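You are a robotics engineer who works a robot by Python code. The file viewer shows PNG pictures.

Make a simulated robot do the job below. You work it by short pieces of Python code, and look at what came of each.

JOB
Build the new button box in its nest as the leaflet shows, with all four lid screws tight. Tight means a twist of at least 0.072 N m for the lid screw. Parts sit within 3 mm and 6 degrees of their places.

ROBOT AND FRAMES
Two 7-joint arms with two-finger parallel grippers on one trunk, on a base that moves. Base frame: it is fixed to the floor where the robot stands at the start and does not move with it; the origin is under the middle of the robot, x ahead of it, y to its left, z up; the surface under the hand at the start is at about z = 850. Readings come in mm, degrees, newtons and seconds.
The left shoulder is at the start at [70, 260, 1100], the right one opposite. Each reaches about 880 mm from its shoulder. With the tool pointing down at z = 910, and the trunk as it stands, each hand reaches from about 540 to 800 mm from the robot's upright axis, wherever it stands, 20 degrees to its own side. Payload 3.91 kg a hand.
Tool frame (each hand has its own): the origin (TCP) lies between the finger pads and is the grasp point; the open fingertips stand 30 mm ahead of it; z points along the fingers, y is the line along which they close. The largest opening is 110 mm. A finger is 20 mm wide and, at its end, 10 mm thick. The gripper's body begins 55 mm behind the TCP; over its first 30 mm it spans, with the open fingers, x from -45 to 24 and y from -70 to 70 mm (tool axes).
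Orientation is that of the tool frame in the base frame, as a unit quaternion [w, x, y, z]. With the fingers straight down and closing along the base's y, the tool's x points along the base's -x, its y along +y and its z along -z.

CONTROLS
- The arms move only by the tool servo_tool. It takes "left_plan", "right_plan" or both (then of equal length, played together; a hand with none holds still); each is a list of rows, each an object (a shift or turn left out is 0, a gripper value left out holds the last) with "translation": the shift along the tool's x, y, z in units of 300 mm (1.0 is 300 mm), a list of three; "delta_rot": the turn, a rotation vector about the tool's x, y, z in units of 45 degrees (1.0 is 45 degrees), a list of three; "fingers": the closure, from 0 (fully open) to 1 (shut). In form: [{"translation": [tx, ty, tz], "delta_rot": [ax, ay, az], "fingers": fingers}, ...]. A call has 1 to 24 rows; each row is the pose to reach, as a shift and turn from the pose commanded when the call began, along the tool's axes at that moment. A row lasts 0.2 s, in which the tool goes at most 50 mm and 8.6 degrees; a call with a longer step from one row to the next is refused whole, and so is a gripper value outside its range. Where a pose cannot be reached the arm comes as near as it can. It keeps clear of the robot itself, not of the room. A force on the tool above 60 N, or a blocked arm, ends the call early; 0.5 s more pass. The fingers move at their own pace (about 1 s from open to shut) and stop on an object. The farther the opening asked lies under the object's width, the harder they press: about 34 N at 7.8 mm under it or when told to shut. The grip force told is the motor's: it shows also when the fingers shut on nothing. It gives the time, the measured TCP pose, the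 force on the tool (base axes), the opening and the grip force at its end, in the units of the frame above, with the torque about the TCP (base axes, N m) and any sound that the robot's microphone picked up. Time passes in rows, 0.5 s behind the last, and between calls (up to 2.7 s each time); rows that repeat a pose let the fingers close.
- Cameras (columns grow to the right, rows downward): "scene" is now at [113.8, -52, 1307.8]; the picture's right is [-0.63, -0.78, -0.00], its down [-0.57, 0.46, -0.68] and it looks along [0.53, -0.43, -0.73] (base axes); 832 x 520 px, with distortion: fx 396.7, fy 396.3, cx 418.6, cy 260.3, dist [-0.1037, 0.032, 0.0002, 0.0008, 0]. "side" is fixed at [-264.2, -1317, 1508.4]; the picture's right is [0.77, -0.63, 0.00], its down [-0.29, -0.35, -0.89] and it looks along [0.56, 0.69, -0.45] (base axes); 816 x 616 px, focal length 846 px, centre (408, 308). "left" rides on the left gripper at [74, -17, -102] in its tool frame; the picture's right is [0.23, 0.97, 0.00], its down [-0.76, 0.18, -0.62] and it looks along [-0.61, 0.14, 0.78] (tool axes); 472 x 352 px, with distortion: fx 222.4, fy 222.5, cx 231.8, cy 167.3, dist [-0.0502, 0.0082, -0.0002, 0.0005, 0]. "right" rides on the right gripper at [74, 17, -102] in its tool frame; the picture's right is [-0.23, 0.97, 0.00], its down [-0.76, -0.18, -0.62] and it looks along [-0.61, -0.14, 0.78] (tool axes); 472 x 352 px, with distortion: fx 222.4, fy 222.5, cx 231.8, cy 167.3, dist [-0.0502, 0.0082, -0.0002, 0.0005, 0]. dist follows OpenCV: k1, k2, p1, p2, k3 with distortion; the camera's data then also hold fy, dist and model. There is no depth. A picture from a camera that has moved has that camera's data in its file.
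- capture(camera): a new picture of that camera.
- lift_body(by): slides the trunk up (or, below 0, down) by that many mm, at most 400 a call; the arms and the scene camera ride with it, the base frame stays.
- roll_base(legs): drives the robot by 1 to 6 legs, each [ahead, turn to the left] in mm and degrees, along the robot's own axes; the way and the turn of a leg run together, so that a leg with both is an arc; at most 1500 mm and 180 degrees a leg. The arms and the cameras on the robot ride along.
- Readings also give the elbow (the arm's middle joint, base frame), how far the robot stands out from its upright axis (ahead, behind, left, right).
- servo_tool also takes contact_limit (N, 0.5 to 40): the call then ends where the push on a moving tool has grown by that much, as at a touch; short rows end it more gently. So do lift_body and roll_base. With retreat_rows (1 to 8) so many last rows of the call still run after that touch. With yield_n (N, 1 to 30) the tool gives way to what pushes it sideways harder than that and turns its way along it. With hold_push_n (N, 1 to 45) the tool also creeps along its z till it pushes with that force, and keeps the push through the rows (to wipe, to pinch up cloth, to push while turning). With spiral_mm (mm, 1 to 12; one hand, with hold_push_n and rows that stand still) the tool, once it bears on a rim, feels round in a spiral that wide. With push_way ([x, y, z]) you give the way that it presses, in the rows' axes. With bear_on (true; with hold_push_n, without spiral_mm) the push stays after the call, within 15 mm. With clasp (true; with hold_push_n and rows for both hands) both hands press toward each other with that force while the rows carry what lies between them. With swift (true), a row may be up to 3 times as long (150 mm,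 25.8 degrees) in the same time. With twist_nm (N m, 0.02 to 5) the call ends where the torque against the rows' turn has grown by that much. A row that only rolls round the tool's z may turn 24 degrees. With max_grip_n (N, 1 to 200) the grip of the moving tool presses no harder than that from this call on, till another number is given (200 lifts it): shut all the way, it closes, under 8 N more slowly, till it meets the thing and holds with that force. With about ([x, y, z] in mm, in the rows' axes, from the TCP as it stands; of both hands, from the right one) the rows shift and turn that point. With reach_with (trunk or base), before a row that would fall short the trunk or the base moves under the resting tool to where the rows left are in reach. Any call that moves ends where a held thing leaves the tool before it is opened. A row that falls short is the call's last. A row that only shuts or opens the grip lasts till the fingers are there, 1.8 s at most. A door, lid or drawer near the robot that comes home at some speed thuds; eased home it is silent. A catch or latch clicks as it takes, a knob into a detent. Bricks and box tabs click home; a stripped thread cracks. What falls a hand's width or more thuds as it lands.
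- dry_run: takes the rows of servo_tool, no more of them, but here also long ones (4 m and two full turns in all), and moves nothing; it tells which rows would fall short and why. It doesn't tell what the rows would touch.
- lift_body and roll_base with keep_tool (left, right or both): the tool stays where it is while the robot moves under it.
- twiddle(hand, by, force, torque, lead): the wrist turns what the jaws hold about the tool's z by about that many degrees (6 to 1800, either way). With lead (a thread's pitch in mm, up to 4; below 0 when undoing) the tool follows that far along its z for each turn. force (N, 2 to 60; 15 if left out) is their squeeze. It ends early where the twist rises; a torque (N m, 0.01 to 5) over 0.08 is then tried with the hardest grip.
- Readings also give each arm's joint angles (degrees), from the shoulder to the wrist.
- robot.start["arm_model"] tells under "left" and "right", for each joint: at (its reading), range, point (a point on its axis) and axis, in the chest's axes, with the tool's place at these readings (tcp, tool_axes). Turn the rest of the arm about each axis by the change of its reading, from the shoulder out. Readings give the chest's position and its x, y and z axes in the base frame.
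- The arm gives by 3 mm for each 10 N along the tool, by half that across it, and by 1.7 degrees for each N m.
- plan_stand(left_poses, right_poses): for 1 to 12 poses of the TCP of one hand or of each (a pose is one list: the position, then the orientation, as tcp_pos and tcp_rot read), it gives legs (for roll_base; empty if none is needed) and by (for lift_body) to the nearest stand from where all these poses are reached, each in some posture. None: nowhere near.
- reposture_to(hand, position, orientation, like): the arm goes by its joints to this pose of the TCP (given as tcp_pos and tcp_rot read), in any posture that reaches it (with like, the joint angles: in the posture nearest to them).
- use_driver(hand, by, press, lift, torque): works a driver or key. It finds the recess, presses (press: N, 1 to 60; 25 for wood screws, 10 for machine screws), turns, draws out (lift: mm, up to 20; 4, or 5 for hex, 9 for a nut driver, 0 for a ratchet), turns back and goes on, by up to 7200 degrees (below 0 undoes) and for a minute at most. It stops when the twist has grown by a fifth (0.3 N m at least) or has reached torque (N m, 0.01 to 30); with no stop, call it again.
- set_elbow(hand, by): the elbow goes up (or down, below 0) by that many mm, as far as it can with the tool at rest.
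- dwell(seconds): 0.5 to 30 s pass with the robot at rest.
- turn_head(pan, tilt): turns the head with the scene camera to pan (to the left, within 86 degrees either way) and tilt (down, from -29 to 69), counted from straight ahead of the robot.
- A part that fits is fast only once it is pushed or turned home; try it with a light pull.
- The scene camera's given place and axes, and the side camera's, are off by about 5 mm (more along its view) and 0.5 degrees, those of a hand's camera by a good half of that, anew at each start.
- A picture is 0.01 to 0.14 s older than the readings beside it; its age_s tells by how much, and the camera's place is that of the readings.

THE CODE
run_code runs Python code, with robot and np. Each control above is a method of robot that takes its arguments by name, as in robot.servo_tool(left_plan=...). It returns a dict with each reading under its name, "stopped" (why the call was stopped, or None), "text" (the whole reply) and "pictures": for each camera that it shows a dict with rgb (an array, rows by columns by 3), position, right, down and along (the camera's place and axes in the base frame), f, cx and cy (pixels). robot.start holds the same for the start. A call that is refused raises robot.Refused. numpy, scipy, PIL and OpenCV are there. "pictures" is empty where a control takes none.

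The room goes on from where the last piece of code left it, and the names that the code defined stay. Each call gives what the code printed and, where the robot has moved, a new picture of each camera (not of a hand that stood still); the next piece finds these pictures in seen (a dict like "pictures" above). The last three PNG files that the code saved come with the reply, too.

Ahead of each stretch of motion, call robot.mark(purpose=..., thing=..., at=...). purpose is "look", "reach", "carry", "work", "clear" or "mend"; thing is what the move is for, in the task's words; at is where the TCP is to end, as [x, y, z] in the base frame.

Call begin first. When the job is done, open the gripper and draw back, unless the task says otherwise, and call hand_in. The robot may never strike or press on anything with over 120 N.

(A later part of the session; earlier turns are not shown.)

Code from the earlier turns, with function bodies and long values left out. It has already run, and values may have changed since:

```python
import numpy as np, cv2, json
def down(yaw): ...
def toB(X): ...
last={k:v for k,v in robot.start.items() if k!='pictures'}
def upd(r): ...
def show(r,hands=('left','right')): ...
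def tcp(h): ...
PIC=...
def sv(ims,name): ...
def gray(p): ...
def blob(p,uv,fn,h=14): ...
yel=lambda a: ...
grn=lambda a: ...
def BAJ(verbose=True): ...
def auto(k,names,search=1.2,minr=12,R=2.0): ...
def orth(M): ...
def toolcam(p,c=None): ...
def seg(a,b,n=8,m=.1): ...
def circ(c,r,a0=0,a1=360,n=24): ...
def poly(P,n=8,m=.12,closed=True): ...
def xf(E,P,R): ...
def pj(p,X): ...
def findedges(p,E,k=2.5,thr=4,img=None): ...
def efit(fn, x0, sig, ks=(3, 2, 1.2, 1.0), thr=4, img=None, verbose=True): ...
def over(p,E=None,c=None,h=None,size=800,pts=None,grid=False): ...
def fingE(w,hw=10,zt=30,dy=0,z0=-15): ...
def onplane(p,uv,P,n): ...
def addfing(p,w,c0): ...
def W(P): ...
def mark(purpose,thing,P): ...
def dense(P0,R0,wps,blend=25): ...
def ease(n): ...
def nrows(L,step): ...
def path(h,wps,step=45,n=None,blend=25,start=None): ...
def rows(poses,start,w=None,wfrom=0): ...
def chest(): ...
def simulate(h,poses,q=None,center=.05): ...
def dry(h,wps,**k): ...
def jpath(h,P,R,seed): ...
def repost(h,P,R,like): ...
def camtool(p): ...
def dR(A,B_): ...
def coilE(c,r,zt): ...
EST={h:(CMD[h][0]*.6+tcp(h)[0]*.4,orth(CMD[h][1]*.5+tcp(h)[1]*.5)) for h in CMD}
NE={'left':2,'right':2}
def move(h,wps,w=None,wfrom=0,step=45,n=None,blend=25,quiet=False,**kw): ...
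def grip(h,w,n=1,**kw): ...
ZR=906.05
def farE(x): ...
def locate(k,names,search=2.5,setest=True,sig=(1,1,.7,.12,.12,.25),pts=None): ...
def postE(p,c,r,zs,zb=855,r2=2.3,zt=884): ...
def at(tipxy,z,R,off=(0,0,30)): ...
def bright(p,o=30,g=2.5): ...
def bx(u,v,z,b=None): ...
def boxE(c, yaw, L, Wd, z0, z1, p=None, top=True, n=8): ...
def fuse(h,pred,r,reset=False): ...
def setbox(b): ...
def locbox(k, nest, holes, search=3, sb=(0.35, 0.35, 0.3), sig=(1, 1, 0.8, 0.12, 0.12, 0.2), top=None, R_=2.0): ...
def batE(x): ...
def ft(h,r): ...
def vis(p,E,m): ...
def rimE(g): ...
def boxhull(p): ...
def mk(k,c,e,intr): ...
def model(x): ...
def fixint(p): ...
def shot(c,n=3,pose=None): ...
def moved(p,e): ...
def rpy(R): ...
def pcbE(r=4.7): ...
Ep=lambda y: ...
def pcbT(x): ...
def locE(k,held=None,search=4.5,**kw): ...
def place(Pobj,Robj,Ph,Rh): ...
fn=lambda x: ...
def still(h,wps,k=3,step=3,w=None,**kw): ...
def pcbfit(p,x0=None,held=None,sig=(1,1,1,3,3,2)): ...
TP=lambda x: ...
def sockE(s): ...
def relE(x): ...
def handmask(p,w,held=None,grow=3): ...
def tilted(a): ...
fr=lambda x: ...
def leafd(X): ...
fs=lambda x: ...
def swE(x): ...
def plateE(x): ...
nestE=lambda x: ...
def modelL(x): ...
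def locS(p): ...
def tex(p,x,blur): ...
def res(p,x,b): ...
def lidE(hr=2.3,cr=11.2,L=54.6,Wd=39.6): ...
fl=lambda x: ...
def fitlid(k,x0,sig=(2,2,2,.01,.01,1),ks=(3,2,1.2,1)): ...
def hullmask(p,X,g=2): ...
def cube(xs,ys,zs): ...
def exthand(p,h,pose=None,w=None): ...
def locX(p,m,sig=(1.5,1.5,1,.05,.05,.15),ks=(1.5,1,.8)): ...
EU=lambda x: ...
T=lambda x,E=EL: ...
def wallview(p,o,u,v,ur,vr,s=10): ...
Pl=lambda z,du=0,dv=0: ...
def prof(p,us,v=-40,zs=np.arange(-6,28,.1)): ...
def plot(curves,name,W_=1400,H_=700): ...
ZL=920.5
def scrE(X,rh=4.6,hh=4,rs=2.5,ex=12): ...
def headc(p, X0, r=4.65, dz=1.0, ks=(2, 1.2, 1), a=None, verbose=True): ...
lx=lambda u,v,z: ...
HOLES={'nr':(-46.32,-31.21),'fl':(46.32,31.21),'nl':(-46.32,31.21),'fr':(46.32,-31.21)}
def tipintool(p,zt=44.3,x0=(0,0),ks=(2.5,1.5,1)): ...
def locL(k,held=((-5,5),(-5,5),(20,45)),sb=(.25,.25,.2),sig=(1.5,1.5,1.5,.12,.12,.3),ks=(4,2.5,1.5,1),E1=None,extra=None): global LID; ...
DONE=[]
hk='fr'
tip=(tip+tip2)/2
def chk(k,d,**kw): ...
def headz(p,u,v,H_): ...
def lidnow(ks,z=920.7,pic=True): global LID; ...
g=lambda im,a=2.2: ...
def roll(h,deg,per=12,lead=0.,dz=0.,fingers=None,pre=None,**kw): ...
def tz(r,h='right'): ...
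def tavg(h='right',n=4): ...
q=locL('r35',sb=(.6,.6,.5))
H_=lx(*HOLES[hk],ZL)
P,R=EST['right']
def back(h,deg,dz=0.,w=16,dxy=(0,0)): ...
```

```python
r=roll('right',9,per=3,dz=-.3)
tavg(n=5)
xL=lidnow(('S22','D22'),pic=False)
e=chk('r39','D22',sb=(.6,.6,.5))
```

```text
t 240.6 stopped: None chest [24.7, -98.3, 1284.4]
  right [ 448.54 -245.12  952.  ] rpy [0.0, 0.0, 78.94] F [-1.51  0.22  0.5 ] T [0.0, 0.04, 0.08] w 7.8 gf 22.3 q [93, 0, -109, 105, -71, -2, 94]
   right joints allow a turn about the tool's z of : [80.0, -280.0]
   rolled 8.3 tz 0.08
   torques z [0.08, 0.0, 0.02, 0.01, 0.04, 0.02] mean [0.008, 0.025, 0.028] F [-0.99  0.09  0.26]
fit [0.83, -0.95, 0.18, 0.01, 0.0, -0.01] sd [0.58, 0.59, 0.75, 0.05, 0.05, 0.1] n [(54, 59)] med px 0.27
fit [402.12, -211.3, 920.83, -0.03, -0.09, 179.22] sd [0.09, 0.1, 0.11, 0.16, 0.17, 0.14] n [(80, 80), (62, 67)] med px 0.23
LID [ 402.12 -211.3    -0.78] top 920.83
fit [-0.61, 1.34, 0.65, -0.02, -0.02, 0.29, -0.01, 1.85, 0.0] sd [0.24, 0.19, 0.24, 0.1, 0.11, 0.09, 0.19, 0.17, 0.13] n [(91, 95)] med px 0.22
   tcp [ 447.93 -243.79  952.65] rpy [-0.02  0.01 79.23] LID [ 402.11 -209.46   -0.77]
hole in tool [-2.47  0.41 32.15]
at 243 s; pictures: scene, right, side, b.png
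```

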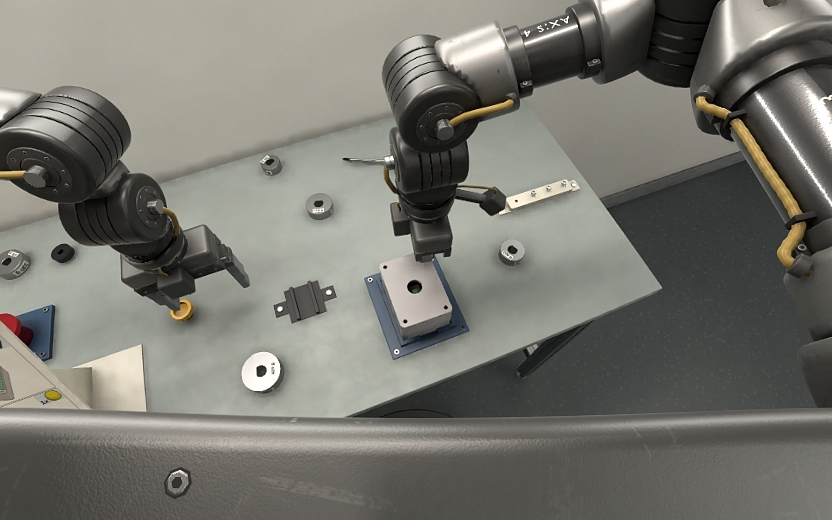

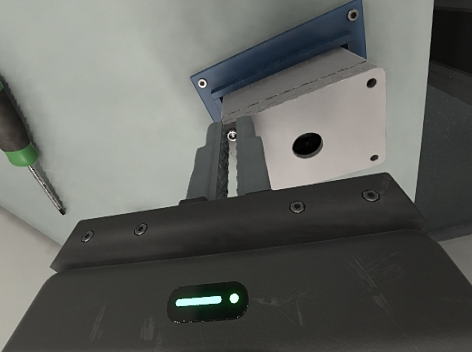

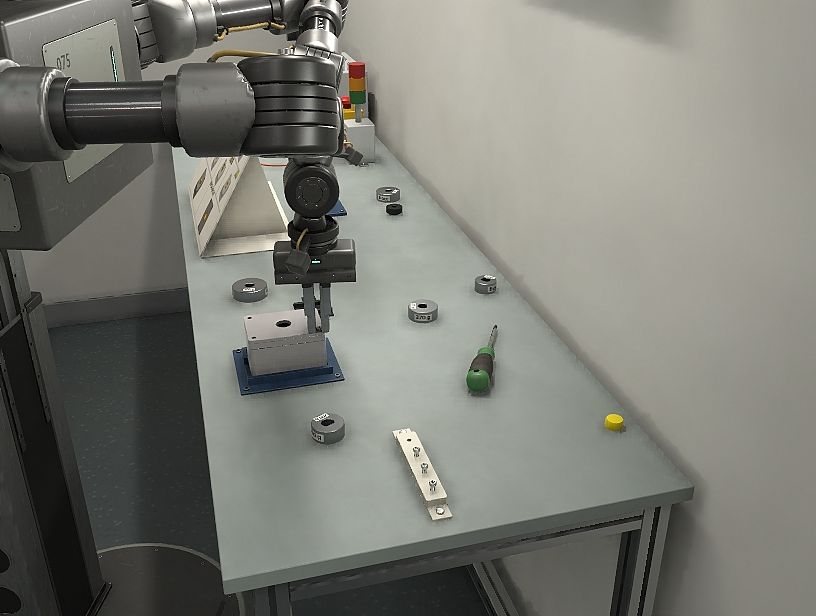

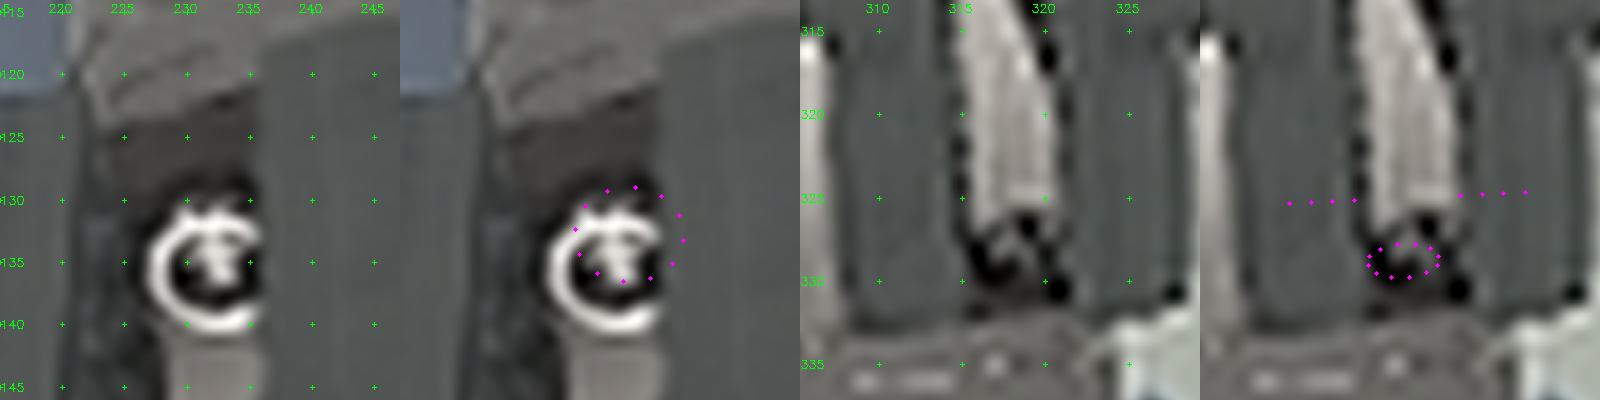

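```python
r=roll('right',60,per=3,fingers=1,max_grip_n=200,twist_nm=0.125)
tavg(n=3)
PIC['r40']=shot('right',4)
sv([over(PIC[k],None,np.array([232,134]),10,500,grid=True) for k in('r38','r39','r40')],'c.png')
```

```text
t 247.9 stopped: None chest [24.0, -97.9, 1286.5]
  right [ 448.43 -244.62  952.1 ] rpy [0.0, 0.0, 18.81] F [-1.3   3.25  0.8 ] T [0.12, 0.05, 0.05] w 7.6 gf 21.5 q [93, 0, -109, 105, -70, -2, 154]
   right joints allow a turn about the tool's z of : [20.0, -340.0]
   rolled 60.1 tz 0.05
   torques z [0.05, 0.03, 0.04, 0.06] mean [0.11, 0.025, 0.045] F [-1.5   2.68  0.66]
at 249 s; pictures: scene, right, side, c.png
```

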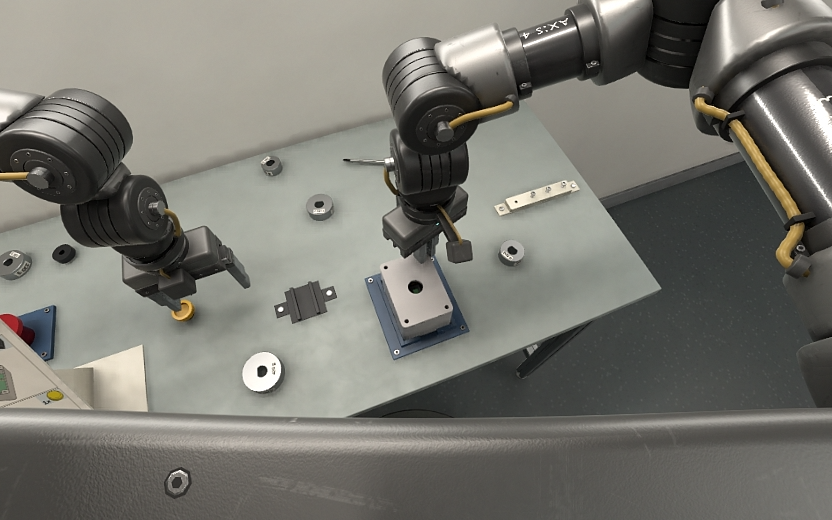

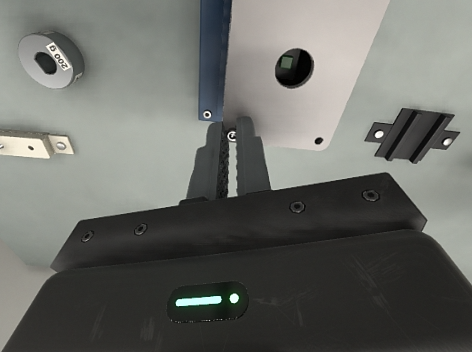

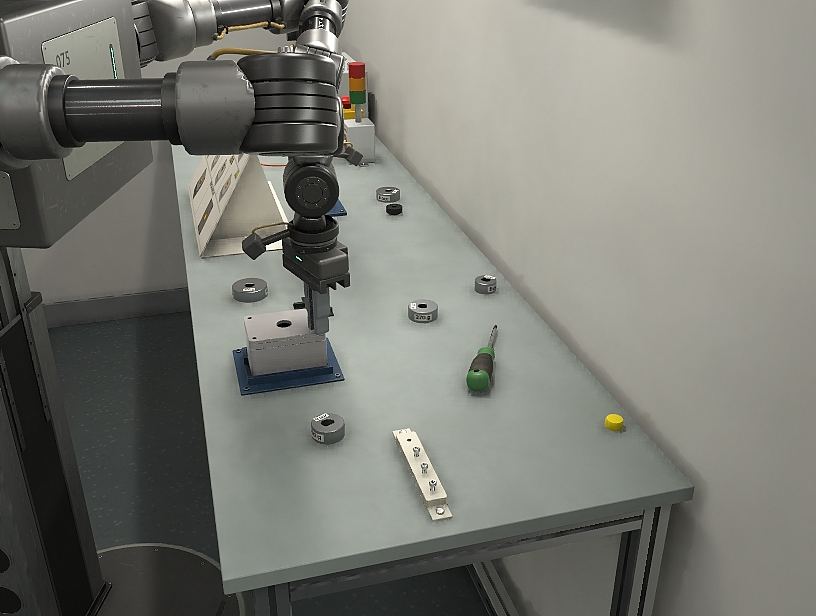

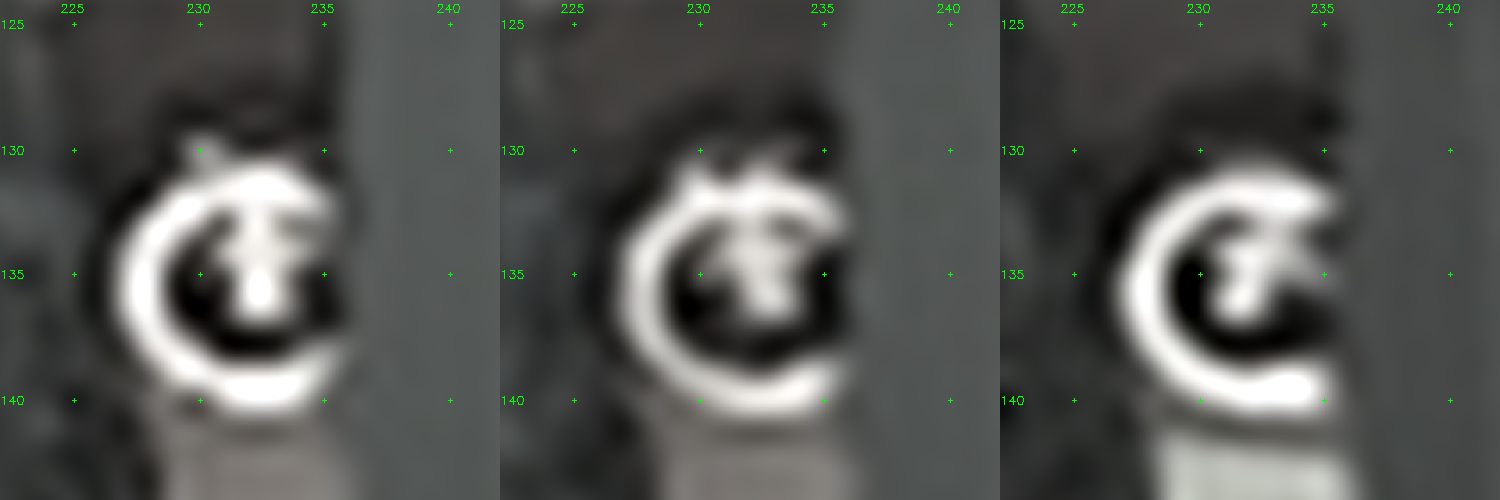

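```python
r=back('right',80,dxy=(-1.3,0))
r=grip('right',0,max_grip_n=200)
PIC['r41']=shot('right',4)
r=roll('right',24,per=3,twist_nm=0.125)
tavg(n=5)
PIC['r42']=shot('right',4)
sv([over(PIC[k],None,np.array([232,134]),10,400,grid=True) for k in('r38','r40','r41','r42')],'c.png')
```

```text
t 251.0 stopped: None chest [24.6, -97.1, 1285.5]
  right [ 449.89 -243.45  951.8 ] rpy [0.09, -0.07, 99.02] F [0.71 0.63 0.1 ] T [-0.03, -0.01, -0.02] w 16.1 gf 0.0 q [99, -2, -117, 106, -62, 2, 76]
   right joints allow a turn about the tool's z of : [100.0, -260.0]
t 251.8 stopped: None chest [24.5, -97.4, 1285.5]
  right [ 450.11 -243.46  951.8 ] rpy [0.09, -0.07, 99.02] F [-0.35  1.05  0.2 ] T [0.02, -0.01, -0.01] w 7.9 gf 34.1 q [99, -2, -117, 106, -62, 1, 76]
   left_mean force : [0.19, 0.18, 0.08]
   right_mean force : [0.03, 0.39, 0.58]
   right joints allow a turn about the tool's z of : [100.0, -260.0]
t 253.3 stopped: stopped in row 4 (right hand): the torque grew by the amount asked; the commanded pose is now the measured one chest [24.4, -97.4, 1285.5]
  right [ 449.91 -243.    951.8 ] rpy [-0.03, -0.25, 91.23] F [-0.67  0.8   0.1 ] T [-0.02, 0.0, -0.04] w 8.0 gf 34.3 q [98, -2, -116, 106, -63, 1, 84]
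   right joints allow a turn about the tool's z of : [90.0, -260.0]
   stopped in row 4 (right hand) : the torque grew by the amount asked; the commanded pose is now the measured one
   rolled 7.5 tz -0.04
   torques z [-0.04, -0.02, -0.04, 0.0, 0.01, -0.04] mean [0.007, 0.015, -0.022] F [-0.7   0.24  0.21]
at 256 s; pictures: scene, right, side, c.png
```

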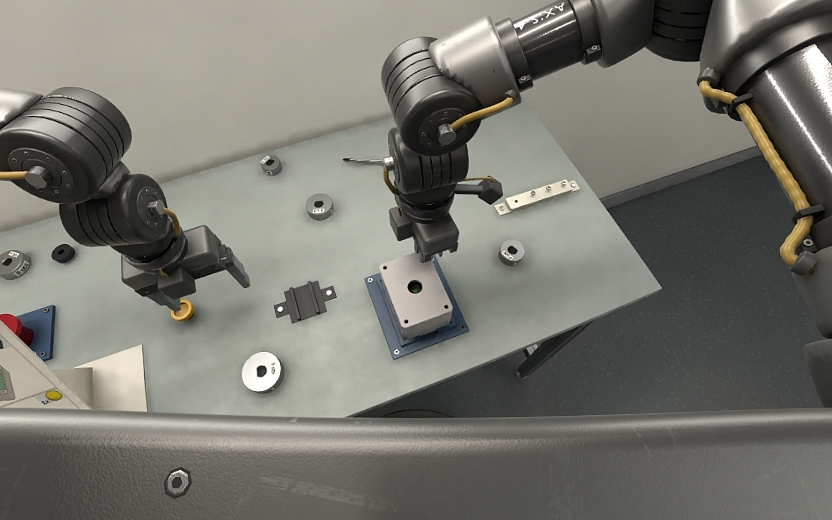

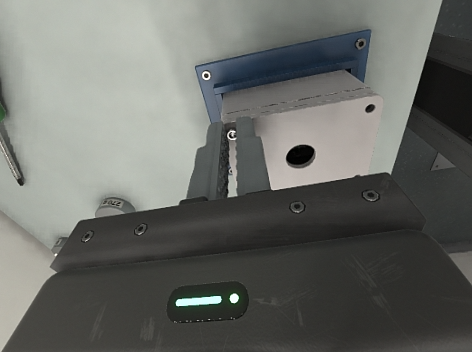

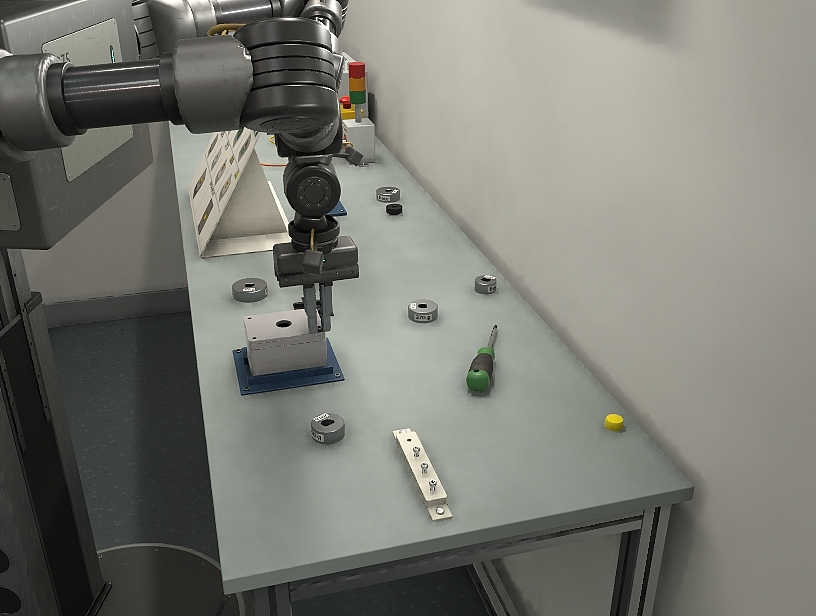

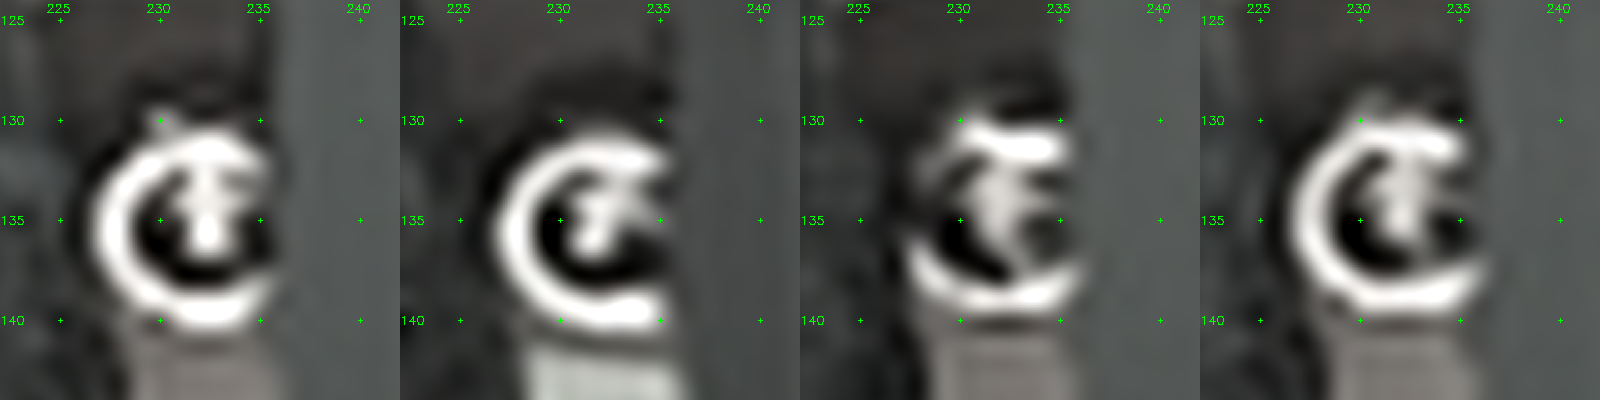

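```python
r=roll('right',10,per=2.5,twist_nm=0.21)
tavg(n=7)
PIC['r43']=shot('right',4)
sv([over(PIC[k],None,np.array([232,134]),10,400,grid=True) for k in('r38','r39','r42','r43')],'c.png')
```

```text
t 257.8 stopped: None chest [24.2, -97.6, 1285.5]
  right [ 448.93 -244.52  951.6 ] rpy [-0.06, -0.1, 81.45] F [-1.5  -0.32  0.3 ] T [0.04, 0.02, 0.13] w 7.9 gf 34.4 q [97, -1, -115, 106, -64, 0, 93]
   right joints allow a turn about the tool's z of : [80.0, -270.0]
   rolled 9.6 tz 0.13
   torques z [0.13, 0.1, 0.08, 0.05, 0.01, 0.03, 0.01, 0.02] mean [0.009, 0.002, 0.054] F [-1.25 -0.3   0.14]
at 261 s; pictures: scene, right, side, c.png
```

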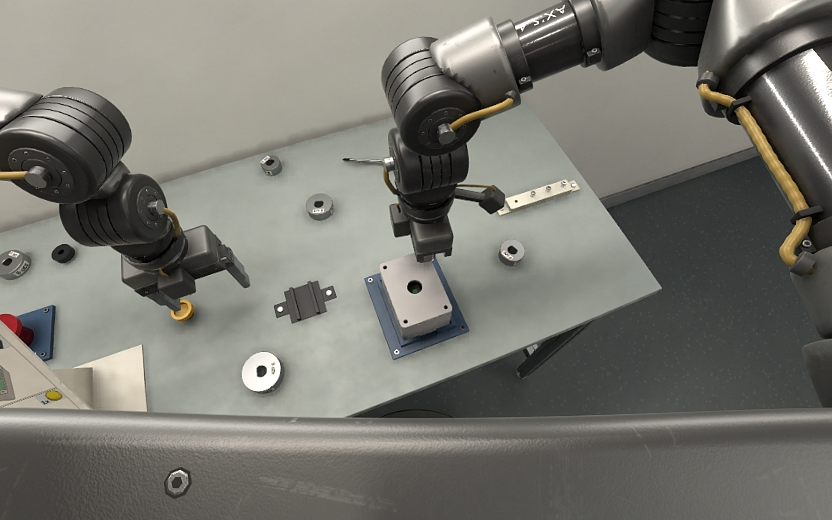

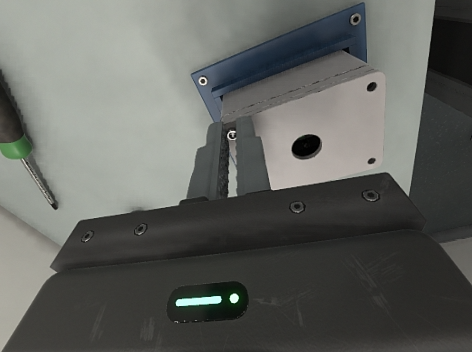

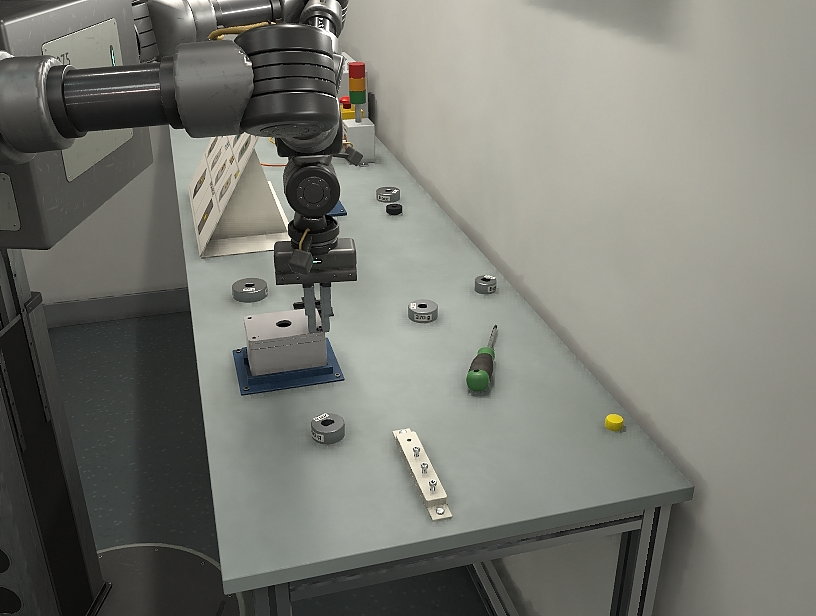

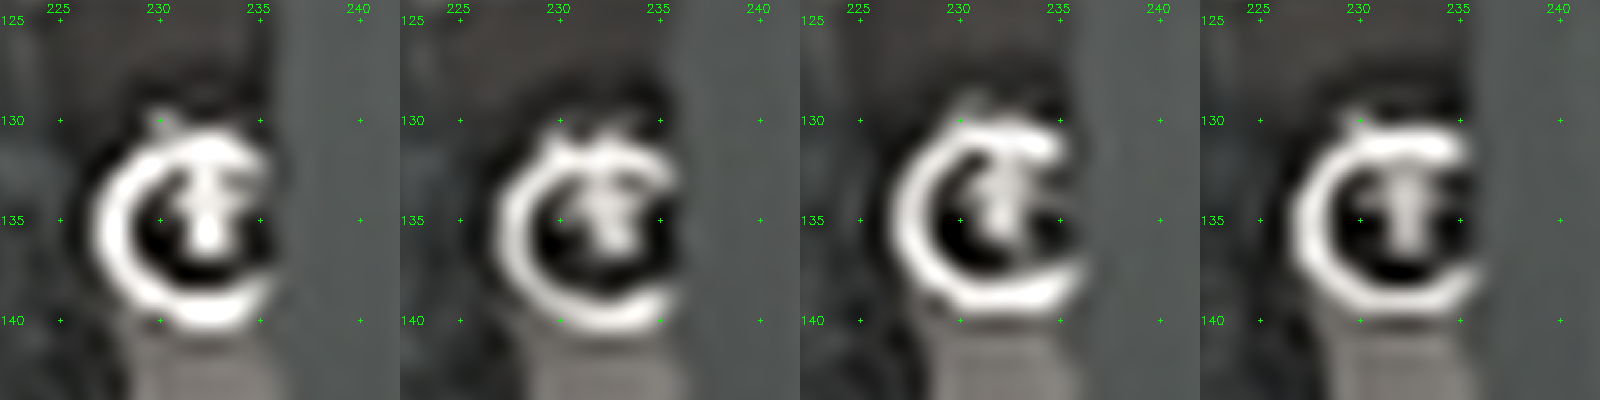

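```python
DONE.append('fr')
SC=np.array([[523.4,-462.8,873.95],[523.0,-496.0,873.95],[523.3,-530,873.95],[523.4,-564,873.95]])
def toscrew(i,psi=180):
    P,R=EST['right'];Rg=down(psi);Pg=at(SC[i][:2]+[-.3,1.0],SC[i][2]+16,Rg,(-.5,0,26.25))
    mark('clear','lid screw',P+[0,0,20])
    r=upd(robot.servo_tool(right_plan=[{'fingers':1-18/110}]))
    mark('reach','lid screw',Pg-[0,0,16])
    r=move('right',[(P+[0,0,24],R),(np.r_[P[:2]*.2+Pg[:2]*.8,P[2]+10],None),(Pg+[0,0,16],Rg),(Pg,Rg)],blend=16)
    return r
EST['right']=tcp('right');NE['right']=1
r=toscrew(1)
PIC['r44']=p=shot('right',5)
X,E=headc(p,SC[1],ks=(4,3,2,1.2,1));print(X)
q=PIC['r29'];P,R=q['tcp'];pd=dict(PIC['D10']);pd['rgb']=PIC['D13']['rgb'];t_=np.array([-1.5,0,47.9])
Ed=np.vstack([xf(circ(t_,2.45,n=12),P,R),xf(circ(t_-[0,0,21.7],3.7,n=12),P,R)]);c=np.array([317,322.])
sv([over(p,E,size=500,h=16),over(pd,None,c,12,500),over(pd,Ed,c,12,500)],'b.png')
```

```text
t 266.6 stopped: None chest [24.8, -99.2, 1280.3]
  right [ 523.2 -494.7  917.7] rpy [-0.18, 0.31, 179.97] F [-0.81 -0.13 -0.2 ] T [-0.02, 0.02, 0.01] w 17.6 gf 0.0 q [96, 20, -126, 83, -57, 9, -47]
   right joints allow a turn about the tool's z of : [230.0, -130.0]
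    read-aim [-0.   0.3  1.5] est [ 523.2  -494.85  916.95]
fit [521.04, -493.97, 3.76] sd [0.35, 0.14, 0.28] n [(18, 18)] med px 0.21
[ 521.04 -493.97  873.95]
at 267 s; pictures: scene, right, side, b.png
```

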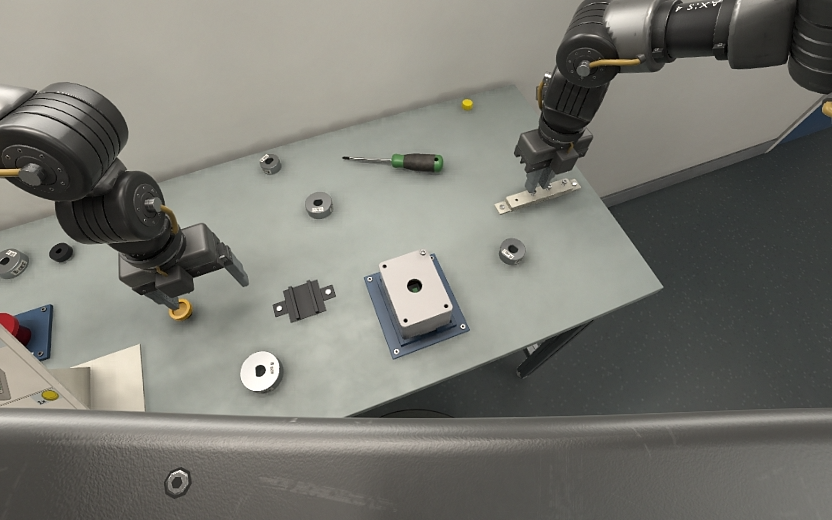

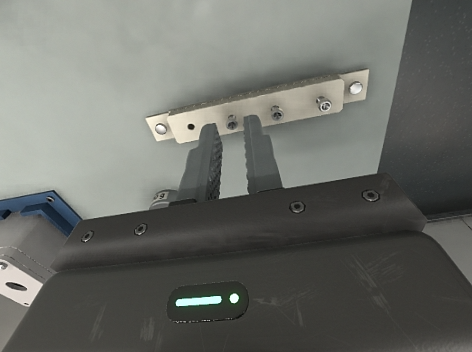

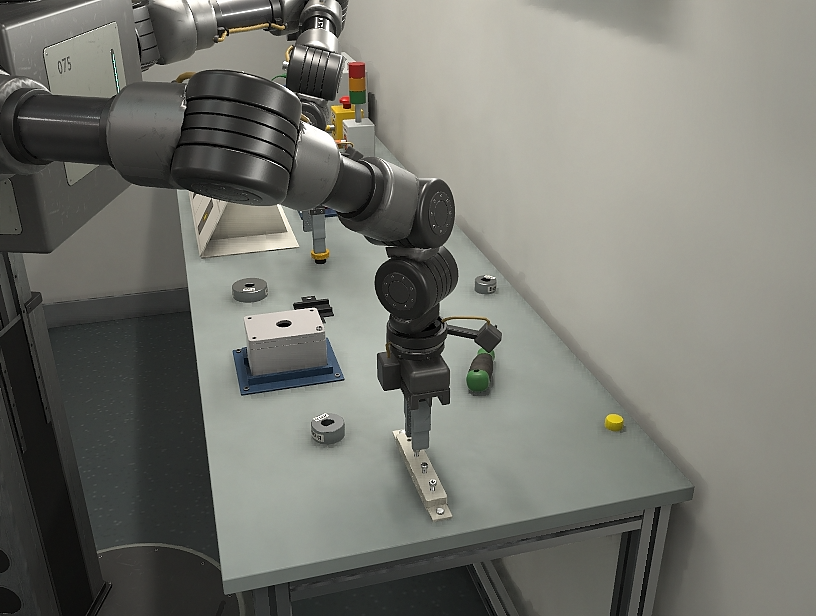

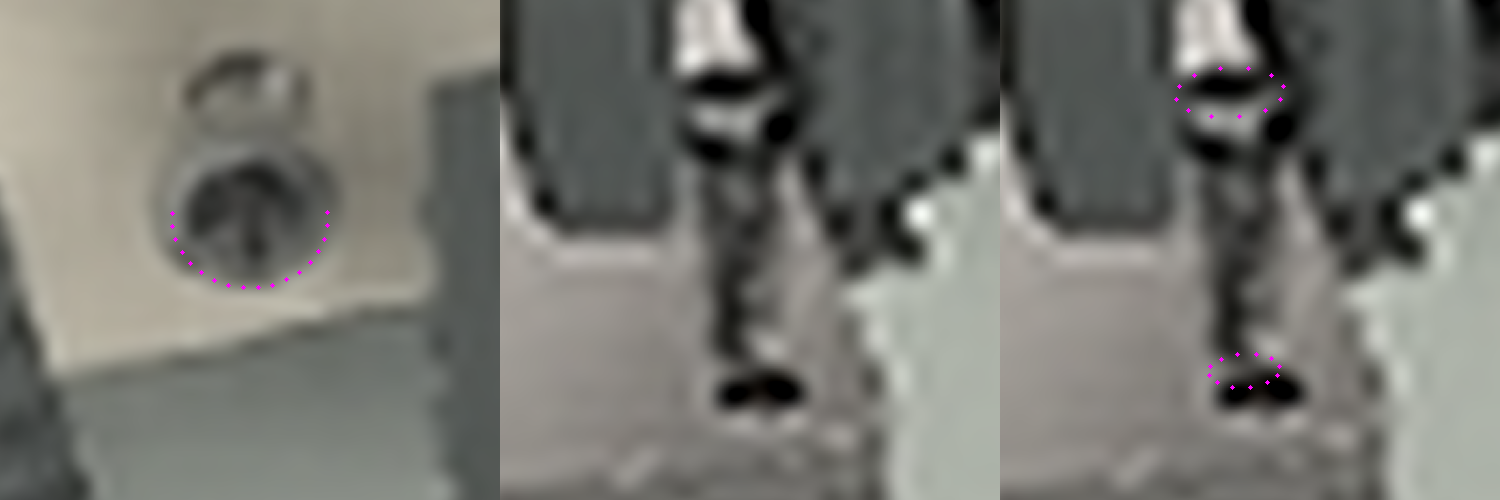

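```python
h1=efit(lambda x:[(p,circ([x[0],x[1],861.6],x[2],n=14))],[522,-460,2.8],[3,3,.3],ks=(3,2,1.2,1))
hs=[]
for i in(1,2,3):
    f=lambda x:circ([x[0],x[1],873.95],x[2],n=16)
    x=efit(lambda x:[(p,f(x))],[521.7+.3*(i-1),h1[1]-34.1*i,2.9],[2,2,.2],ks=(1.5,1,.8));hs.append(f(x))
sv([over(p,E_,size=400,h=12) for E_ in [circ([h1[0],h1[1],861.6],h1[2],n=14)]+hs],'b.png')
for k in('r28',):
    efit(lambda x:[(PIC[k],circ([x[0],x[1],861.6],x[2],n=14))],[523,-462,2.8],[3,3,.3],ks=(3,2,1.2,1))
```

```text
fit [521.56, -459.72, 2.73] sd [0.1, 0.1, 0.07] n [(14, 14)] med px 0.09
fit [521.07, -493.93, 3.24] sd [0.1, 0.11, 0.07] n [(16, 16)] med px 0.18
fit [521.81, -527.83, 2.8] sd [0.12, 0.11, 0.08] n [(15, 16)] med px 0.14
fit [521.62, -562.21, 2.69] sd [0.08, 0.08, 0.06] n [(16, 16)] med px 0.05
fit [522.66, -462.09, 2.72] sd [0.1, 0.1, 0.07] n [(14, 14)] med px 0.06
at 267 s; pictures: b.png
```

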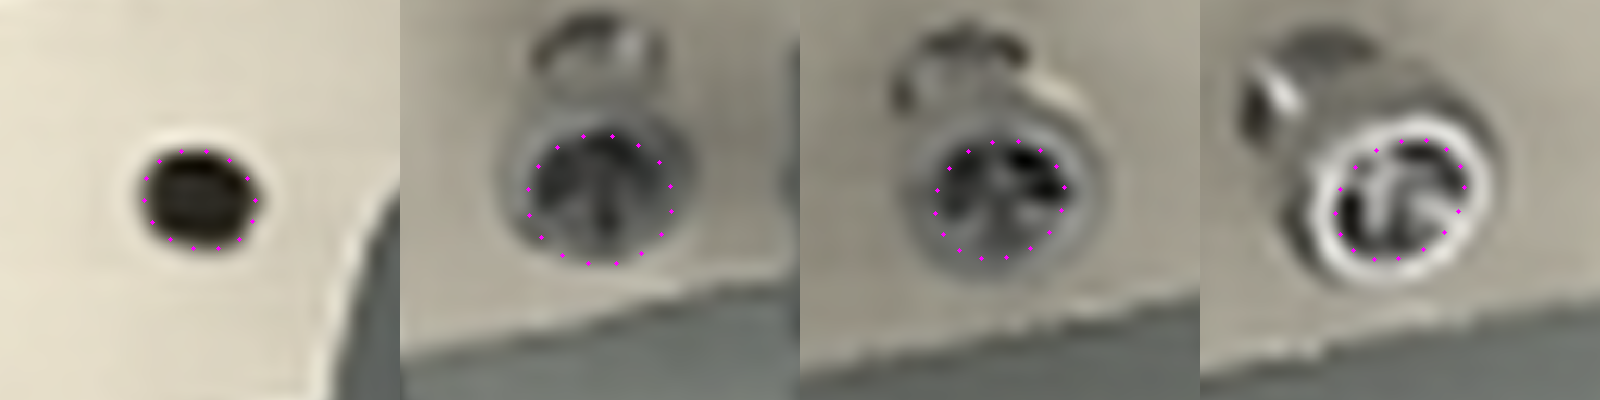

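```python
SC=np.array([[521.6,-459.7,873.95],[521.55,-493.9,873.95],[521.7,-527.9,873.95],[521.6,-562.2,873.95]])
def pickscrew(i,key):
    Rg=down(180);Pg=at(SC[i][:2],SC[i][2]+.3,Rg,(-.5,0,26.25))
    move('right',[(Pg+[0,0,6],Rg),(Pg,Rg)],n=4,blend=4)
    r=grip('right',0,max_grip_n=18);PIC[key]=shot('right',4)
    assert 7<r['right_gripper_width']<9.5
def carryscrew(hole,psi=270,up=5.0):
    P,R=EST['right'];Rt=down(psi);Pt=lx(*HOLES[hole],ZL+up)-Rt@np.array([-.6,0,47.3]);d=(P-Pt)*[1,1,0];d/=np.linalg.norm(d)
    wps=[(P+[0,0,28],R),(P+[0,0,75]-d*45,None),(Pt+d*25+[0,0,20],None),(Pt,Rt)]
    return wps
hk='nl';xL=lidnow(('S23','D23'),pic=False)
pickscrew(1,'r45')
wps=carryscrew(hk);dry('right',wps,blend=12)
for ps in path('right',wps,blend=12,start=EST['right'])[:6]: print(ps[0]-EST['right'][0],rpy(ps[1]))
sv([over(PIC[k],None,np.array([232,130]),16,500,grid=True) for k in('r27','r45')],'b.png')
```

```text
fit [0.62, -0.64, 2.47, 0.01, 0.01, 0.05] sd [0.57, 0.58, 0.91, 0.05, 0.05, 0.08] n [(60, 61)] med px 0.17
fit [402.65, -211.31, 920.69, -0.18, -0.12, 179.62] sd [0.09, 0.08, 0.1, 0.17, 0.16, 0.13] n [(75, 75), (73, 73)] med px 0.21
LID [ 402.65 -211.31   -0.38] top 920.69
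t 267.8 stopped: None chest [24.6, -98.9, 1280.3]
  right [ 521.2  -494.36  898.9 ] rpy [-0.18, 0.31, 179.86] F [ 0.36 -0.83  0.7 ] T [0.03, -0.01, 0.03] w 17.6 gf 0.1 q [94, 20, -126, 82, -56, 8, -48]
   right joints allow a turn about the tool's z of : [230.0, -130.0]
    read-aim [-0.85 -0.46 -1.6 ] est [ 521.77 -494.05  899.97]
t 268.9 stopped: None chest [24.6, -98.9, 1280.3]
  right [ 521.35 -494.19  898.6 ] rpy [-0.02, 0.11, 179.75] F [0.6  0.37 1.5 ] T [0.03, 0.03, 0.02] w 8.0 gf 23.3 q [94, 20, -126, 81, -56, 9, -48]
   left_mean force : [0.2, -0.07, 0.14]
   right_mean force : [-0.04, 0.16, 0.06]
   right joints allow a turn about the tool's z of : [230.0, -130.0]
right sim(ok,margin,leaf,j7) [(True, 24, 725, -48), (True, 16, 641, -29), (True, 16, 526, -2), (True, 16, 441, 12), (True, 15, 436, -10), (True, 14, 430, -32), (True, 13, 425, -54), (True, 12, 421, -70)] (True, 12, 421, -70) allok True minleaf 421 [ 102.  -11. -111.  123.  -64.   -3.  -70.]
22 every row is in reach
[-0.24  0.45 21.71] [ -0.06   0.1  179.95]
[-10.01  19.08  50.51] [ -0.06   0.1  179.95]
[-25.52  48.63  75.55] [ -0.06   0.1  179.95]
[-45.83  87.34  78.35] [ -0.06   0.1  179.95]
[-66.16 126.06  81.08] [ -0.06   0.1  179.95]
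[-86.48 164.79  83.81] [ -0.06   0.1  179.95]
at 269 s; pictures: scene, right, side, b.png
```

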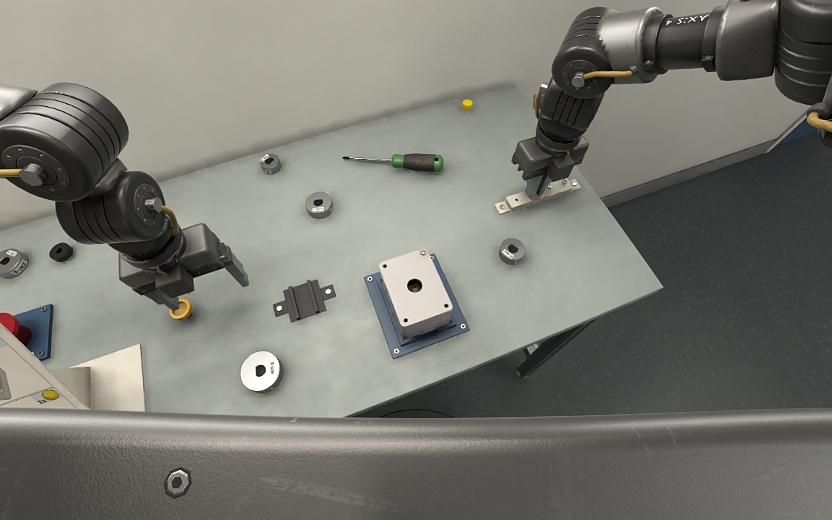

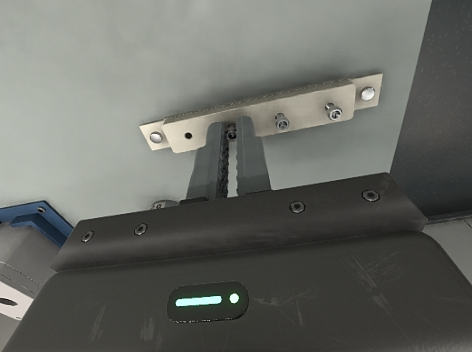

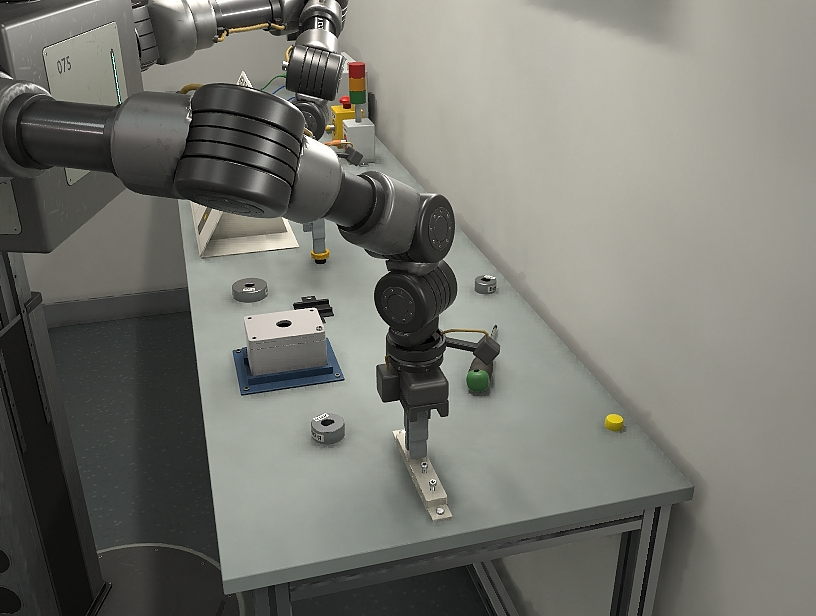

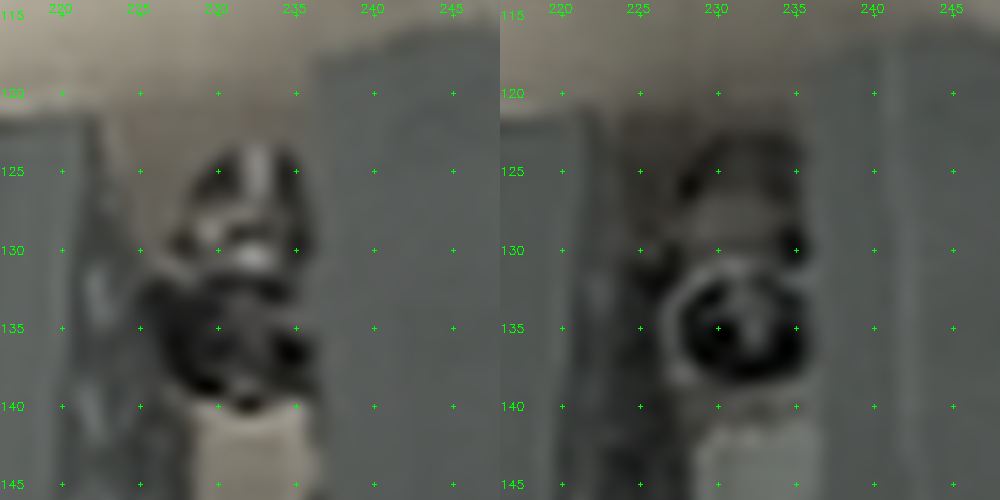

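```python
def stripz(p,n_empty,z0=None):
    # pose of the hand from the strip's empty holes and standing heads
    E=np.vstack([circ([SC[i][0],SC[i][1],861.6],2.73,n=14) for i in range(n_empty)]+[circ(SC[i],2.72,n=16) for i in range(n_empty+1,4)]+STR)
    m=handmask(p,p['w'],None,1);E=E[vis(p,E,m)]
    e=efit(lambda x:[(moved(p,x),E)],np.zeros(6),[2,2,2,.1,.1,.4],ks=(3,2,1.2,.8));return moved(p,e),E
p=PIC['r44'];STR=[]
for t_ in(-426,-596):
    x=efit(lambda x:[(p,circ([x[0],x[1],853],x[2],n=16))],[521.6,t_,4.5],[3,3,.5],ks=(4,3,2,1.2,1));STR.append(circ([x[0],x[1],853],x[2],n=16))
q,E=stripz(PIC['r45'],1);P,R=q['tcp'];hd=R.T@(SC[1]-P);print('head in tool',hd)
def carryscrew(hole,zt,psi=270,up=4.5):
    P,R=EST['right'];Rt=down(psi);Pt=lx(*HOLES[hole],ZL+up)-Rt@np.array([-.6,0,zt]);d=(P-Pt)*[1,1,0];d/=np.linalg.norm(d)
    mark('carry','lid screw',Pt-[0,0,up+14])
    st=(P+[0,0,8],R)
    ps=[st]+path('right',[(P+[0,0,34],R),(P+[0,0,78]-d*50,down(180+(psi-180)*.17)),(Pt+d*20+[0,0,18],down(180+(psi-180)*.94)),(Pt,Rt)],45,None,12,st)
    assert len(ps)<=24
    r=upd(robot.servo_tool(right_plan=rows(ps,(P,R))));fuse('right',ps[-1],r);show(r,('right',))
def hover(k,d,hd):
    global tip
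    PIC[k]=shot('right',4,tcp('right'));q=locL(k,sb=(.4,.4,.3))
    tip,E,tc=tipintool(q,hd[2]+21.0,hd[:2]);P,R=EST['right'];H_=lx(*HOLES[hk],ZL);e=P+R@tip-H_;print('tip',tip,'tip-hole',e)
    pd=dict(PIC['D10']);pd['rgb']=shot('side',4)['rgb'];PIC[d]=pd
    Ed=np.vstack([xf(circ(tip,2.45,n=12),P,R),xf(circ(tip-[0,0,21],3.7,n=12),P,R),circ(H_,3.07,n=12)]);c=pj(pd,(H_+[0,0,11])[None])[0]
    sv([g(over(q,None,np.array([231,125]),14,400),1.5),g(over(q,np.vstack([xf(E,P,R),circ(H_,3.07,n=12)]),np.array([231,125]),14,400),1.5),over(pd,None,c,12,400),over(pd,Ed,c,12,400)],'b.png');return e
sv([over(q,E,size=800)[200:600]],'c.png')
carryscrew(hk,hd[2]+21.0)
e=hover('r46','D24',hd)
```

```text
fit [520.87, -427.93, 6.3] sd [0.23, 0.17, 0.14] n [(10, 16)] med px 0.23
fit [523.44, -596.19, 4.57] sd [0.19, 0.11, 0.11] n [(9, 16)] med px 0.08
fit [0.18, 0.31, 0.21, -0.08, 0.05, -0.03] sd [0.1, 0.09, 0.12, 0.08, 0.11, 0.07] n [(67, 78)] med px 0.11
head in tool [-0.43  0.15 26.22]
t 272.3 stopped: None chest [24.7, -98.9, 1280.4]
  right [ 358.97 -178.63  971.7 ] rpy [0.0, 0.0, -90.27] F [ 0.11 -0.5   0.  ] T [0.0, 0.01, 0.02] w 8.0 gf 23.4 q [104, -13, -114, 122, -60, -2, -70]
   right joints allow a turn about the tool's z of : [240.0, -100.0]
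fit [-0.56, -0.89, -0.21, 0.04, 0.0, 0.07, 0.03, -1.69, 0.06] sd [0.26, 0.22, 0.26, 0.11, 0.11, 0.09, 0.19, 0.17, 0.14] n [(85, 91)] med px 0.17
   tcp [ 358.41 -179.52  971.49] rpy [ -0.     0.04 -90.2 ] LID [ 402.67 -213.     -0.31]
fit [0.0, -1.63] sd [0.13, 0.11] n [(13, 13)] med px 0.18
tip [ 0.   -1.63 47.22] tip-hole [0.25 2.05 3.76]
at 272 s; pictures: scene, right, side, c.png, b.png
```

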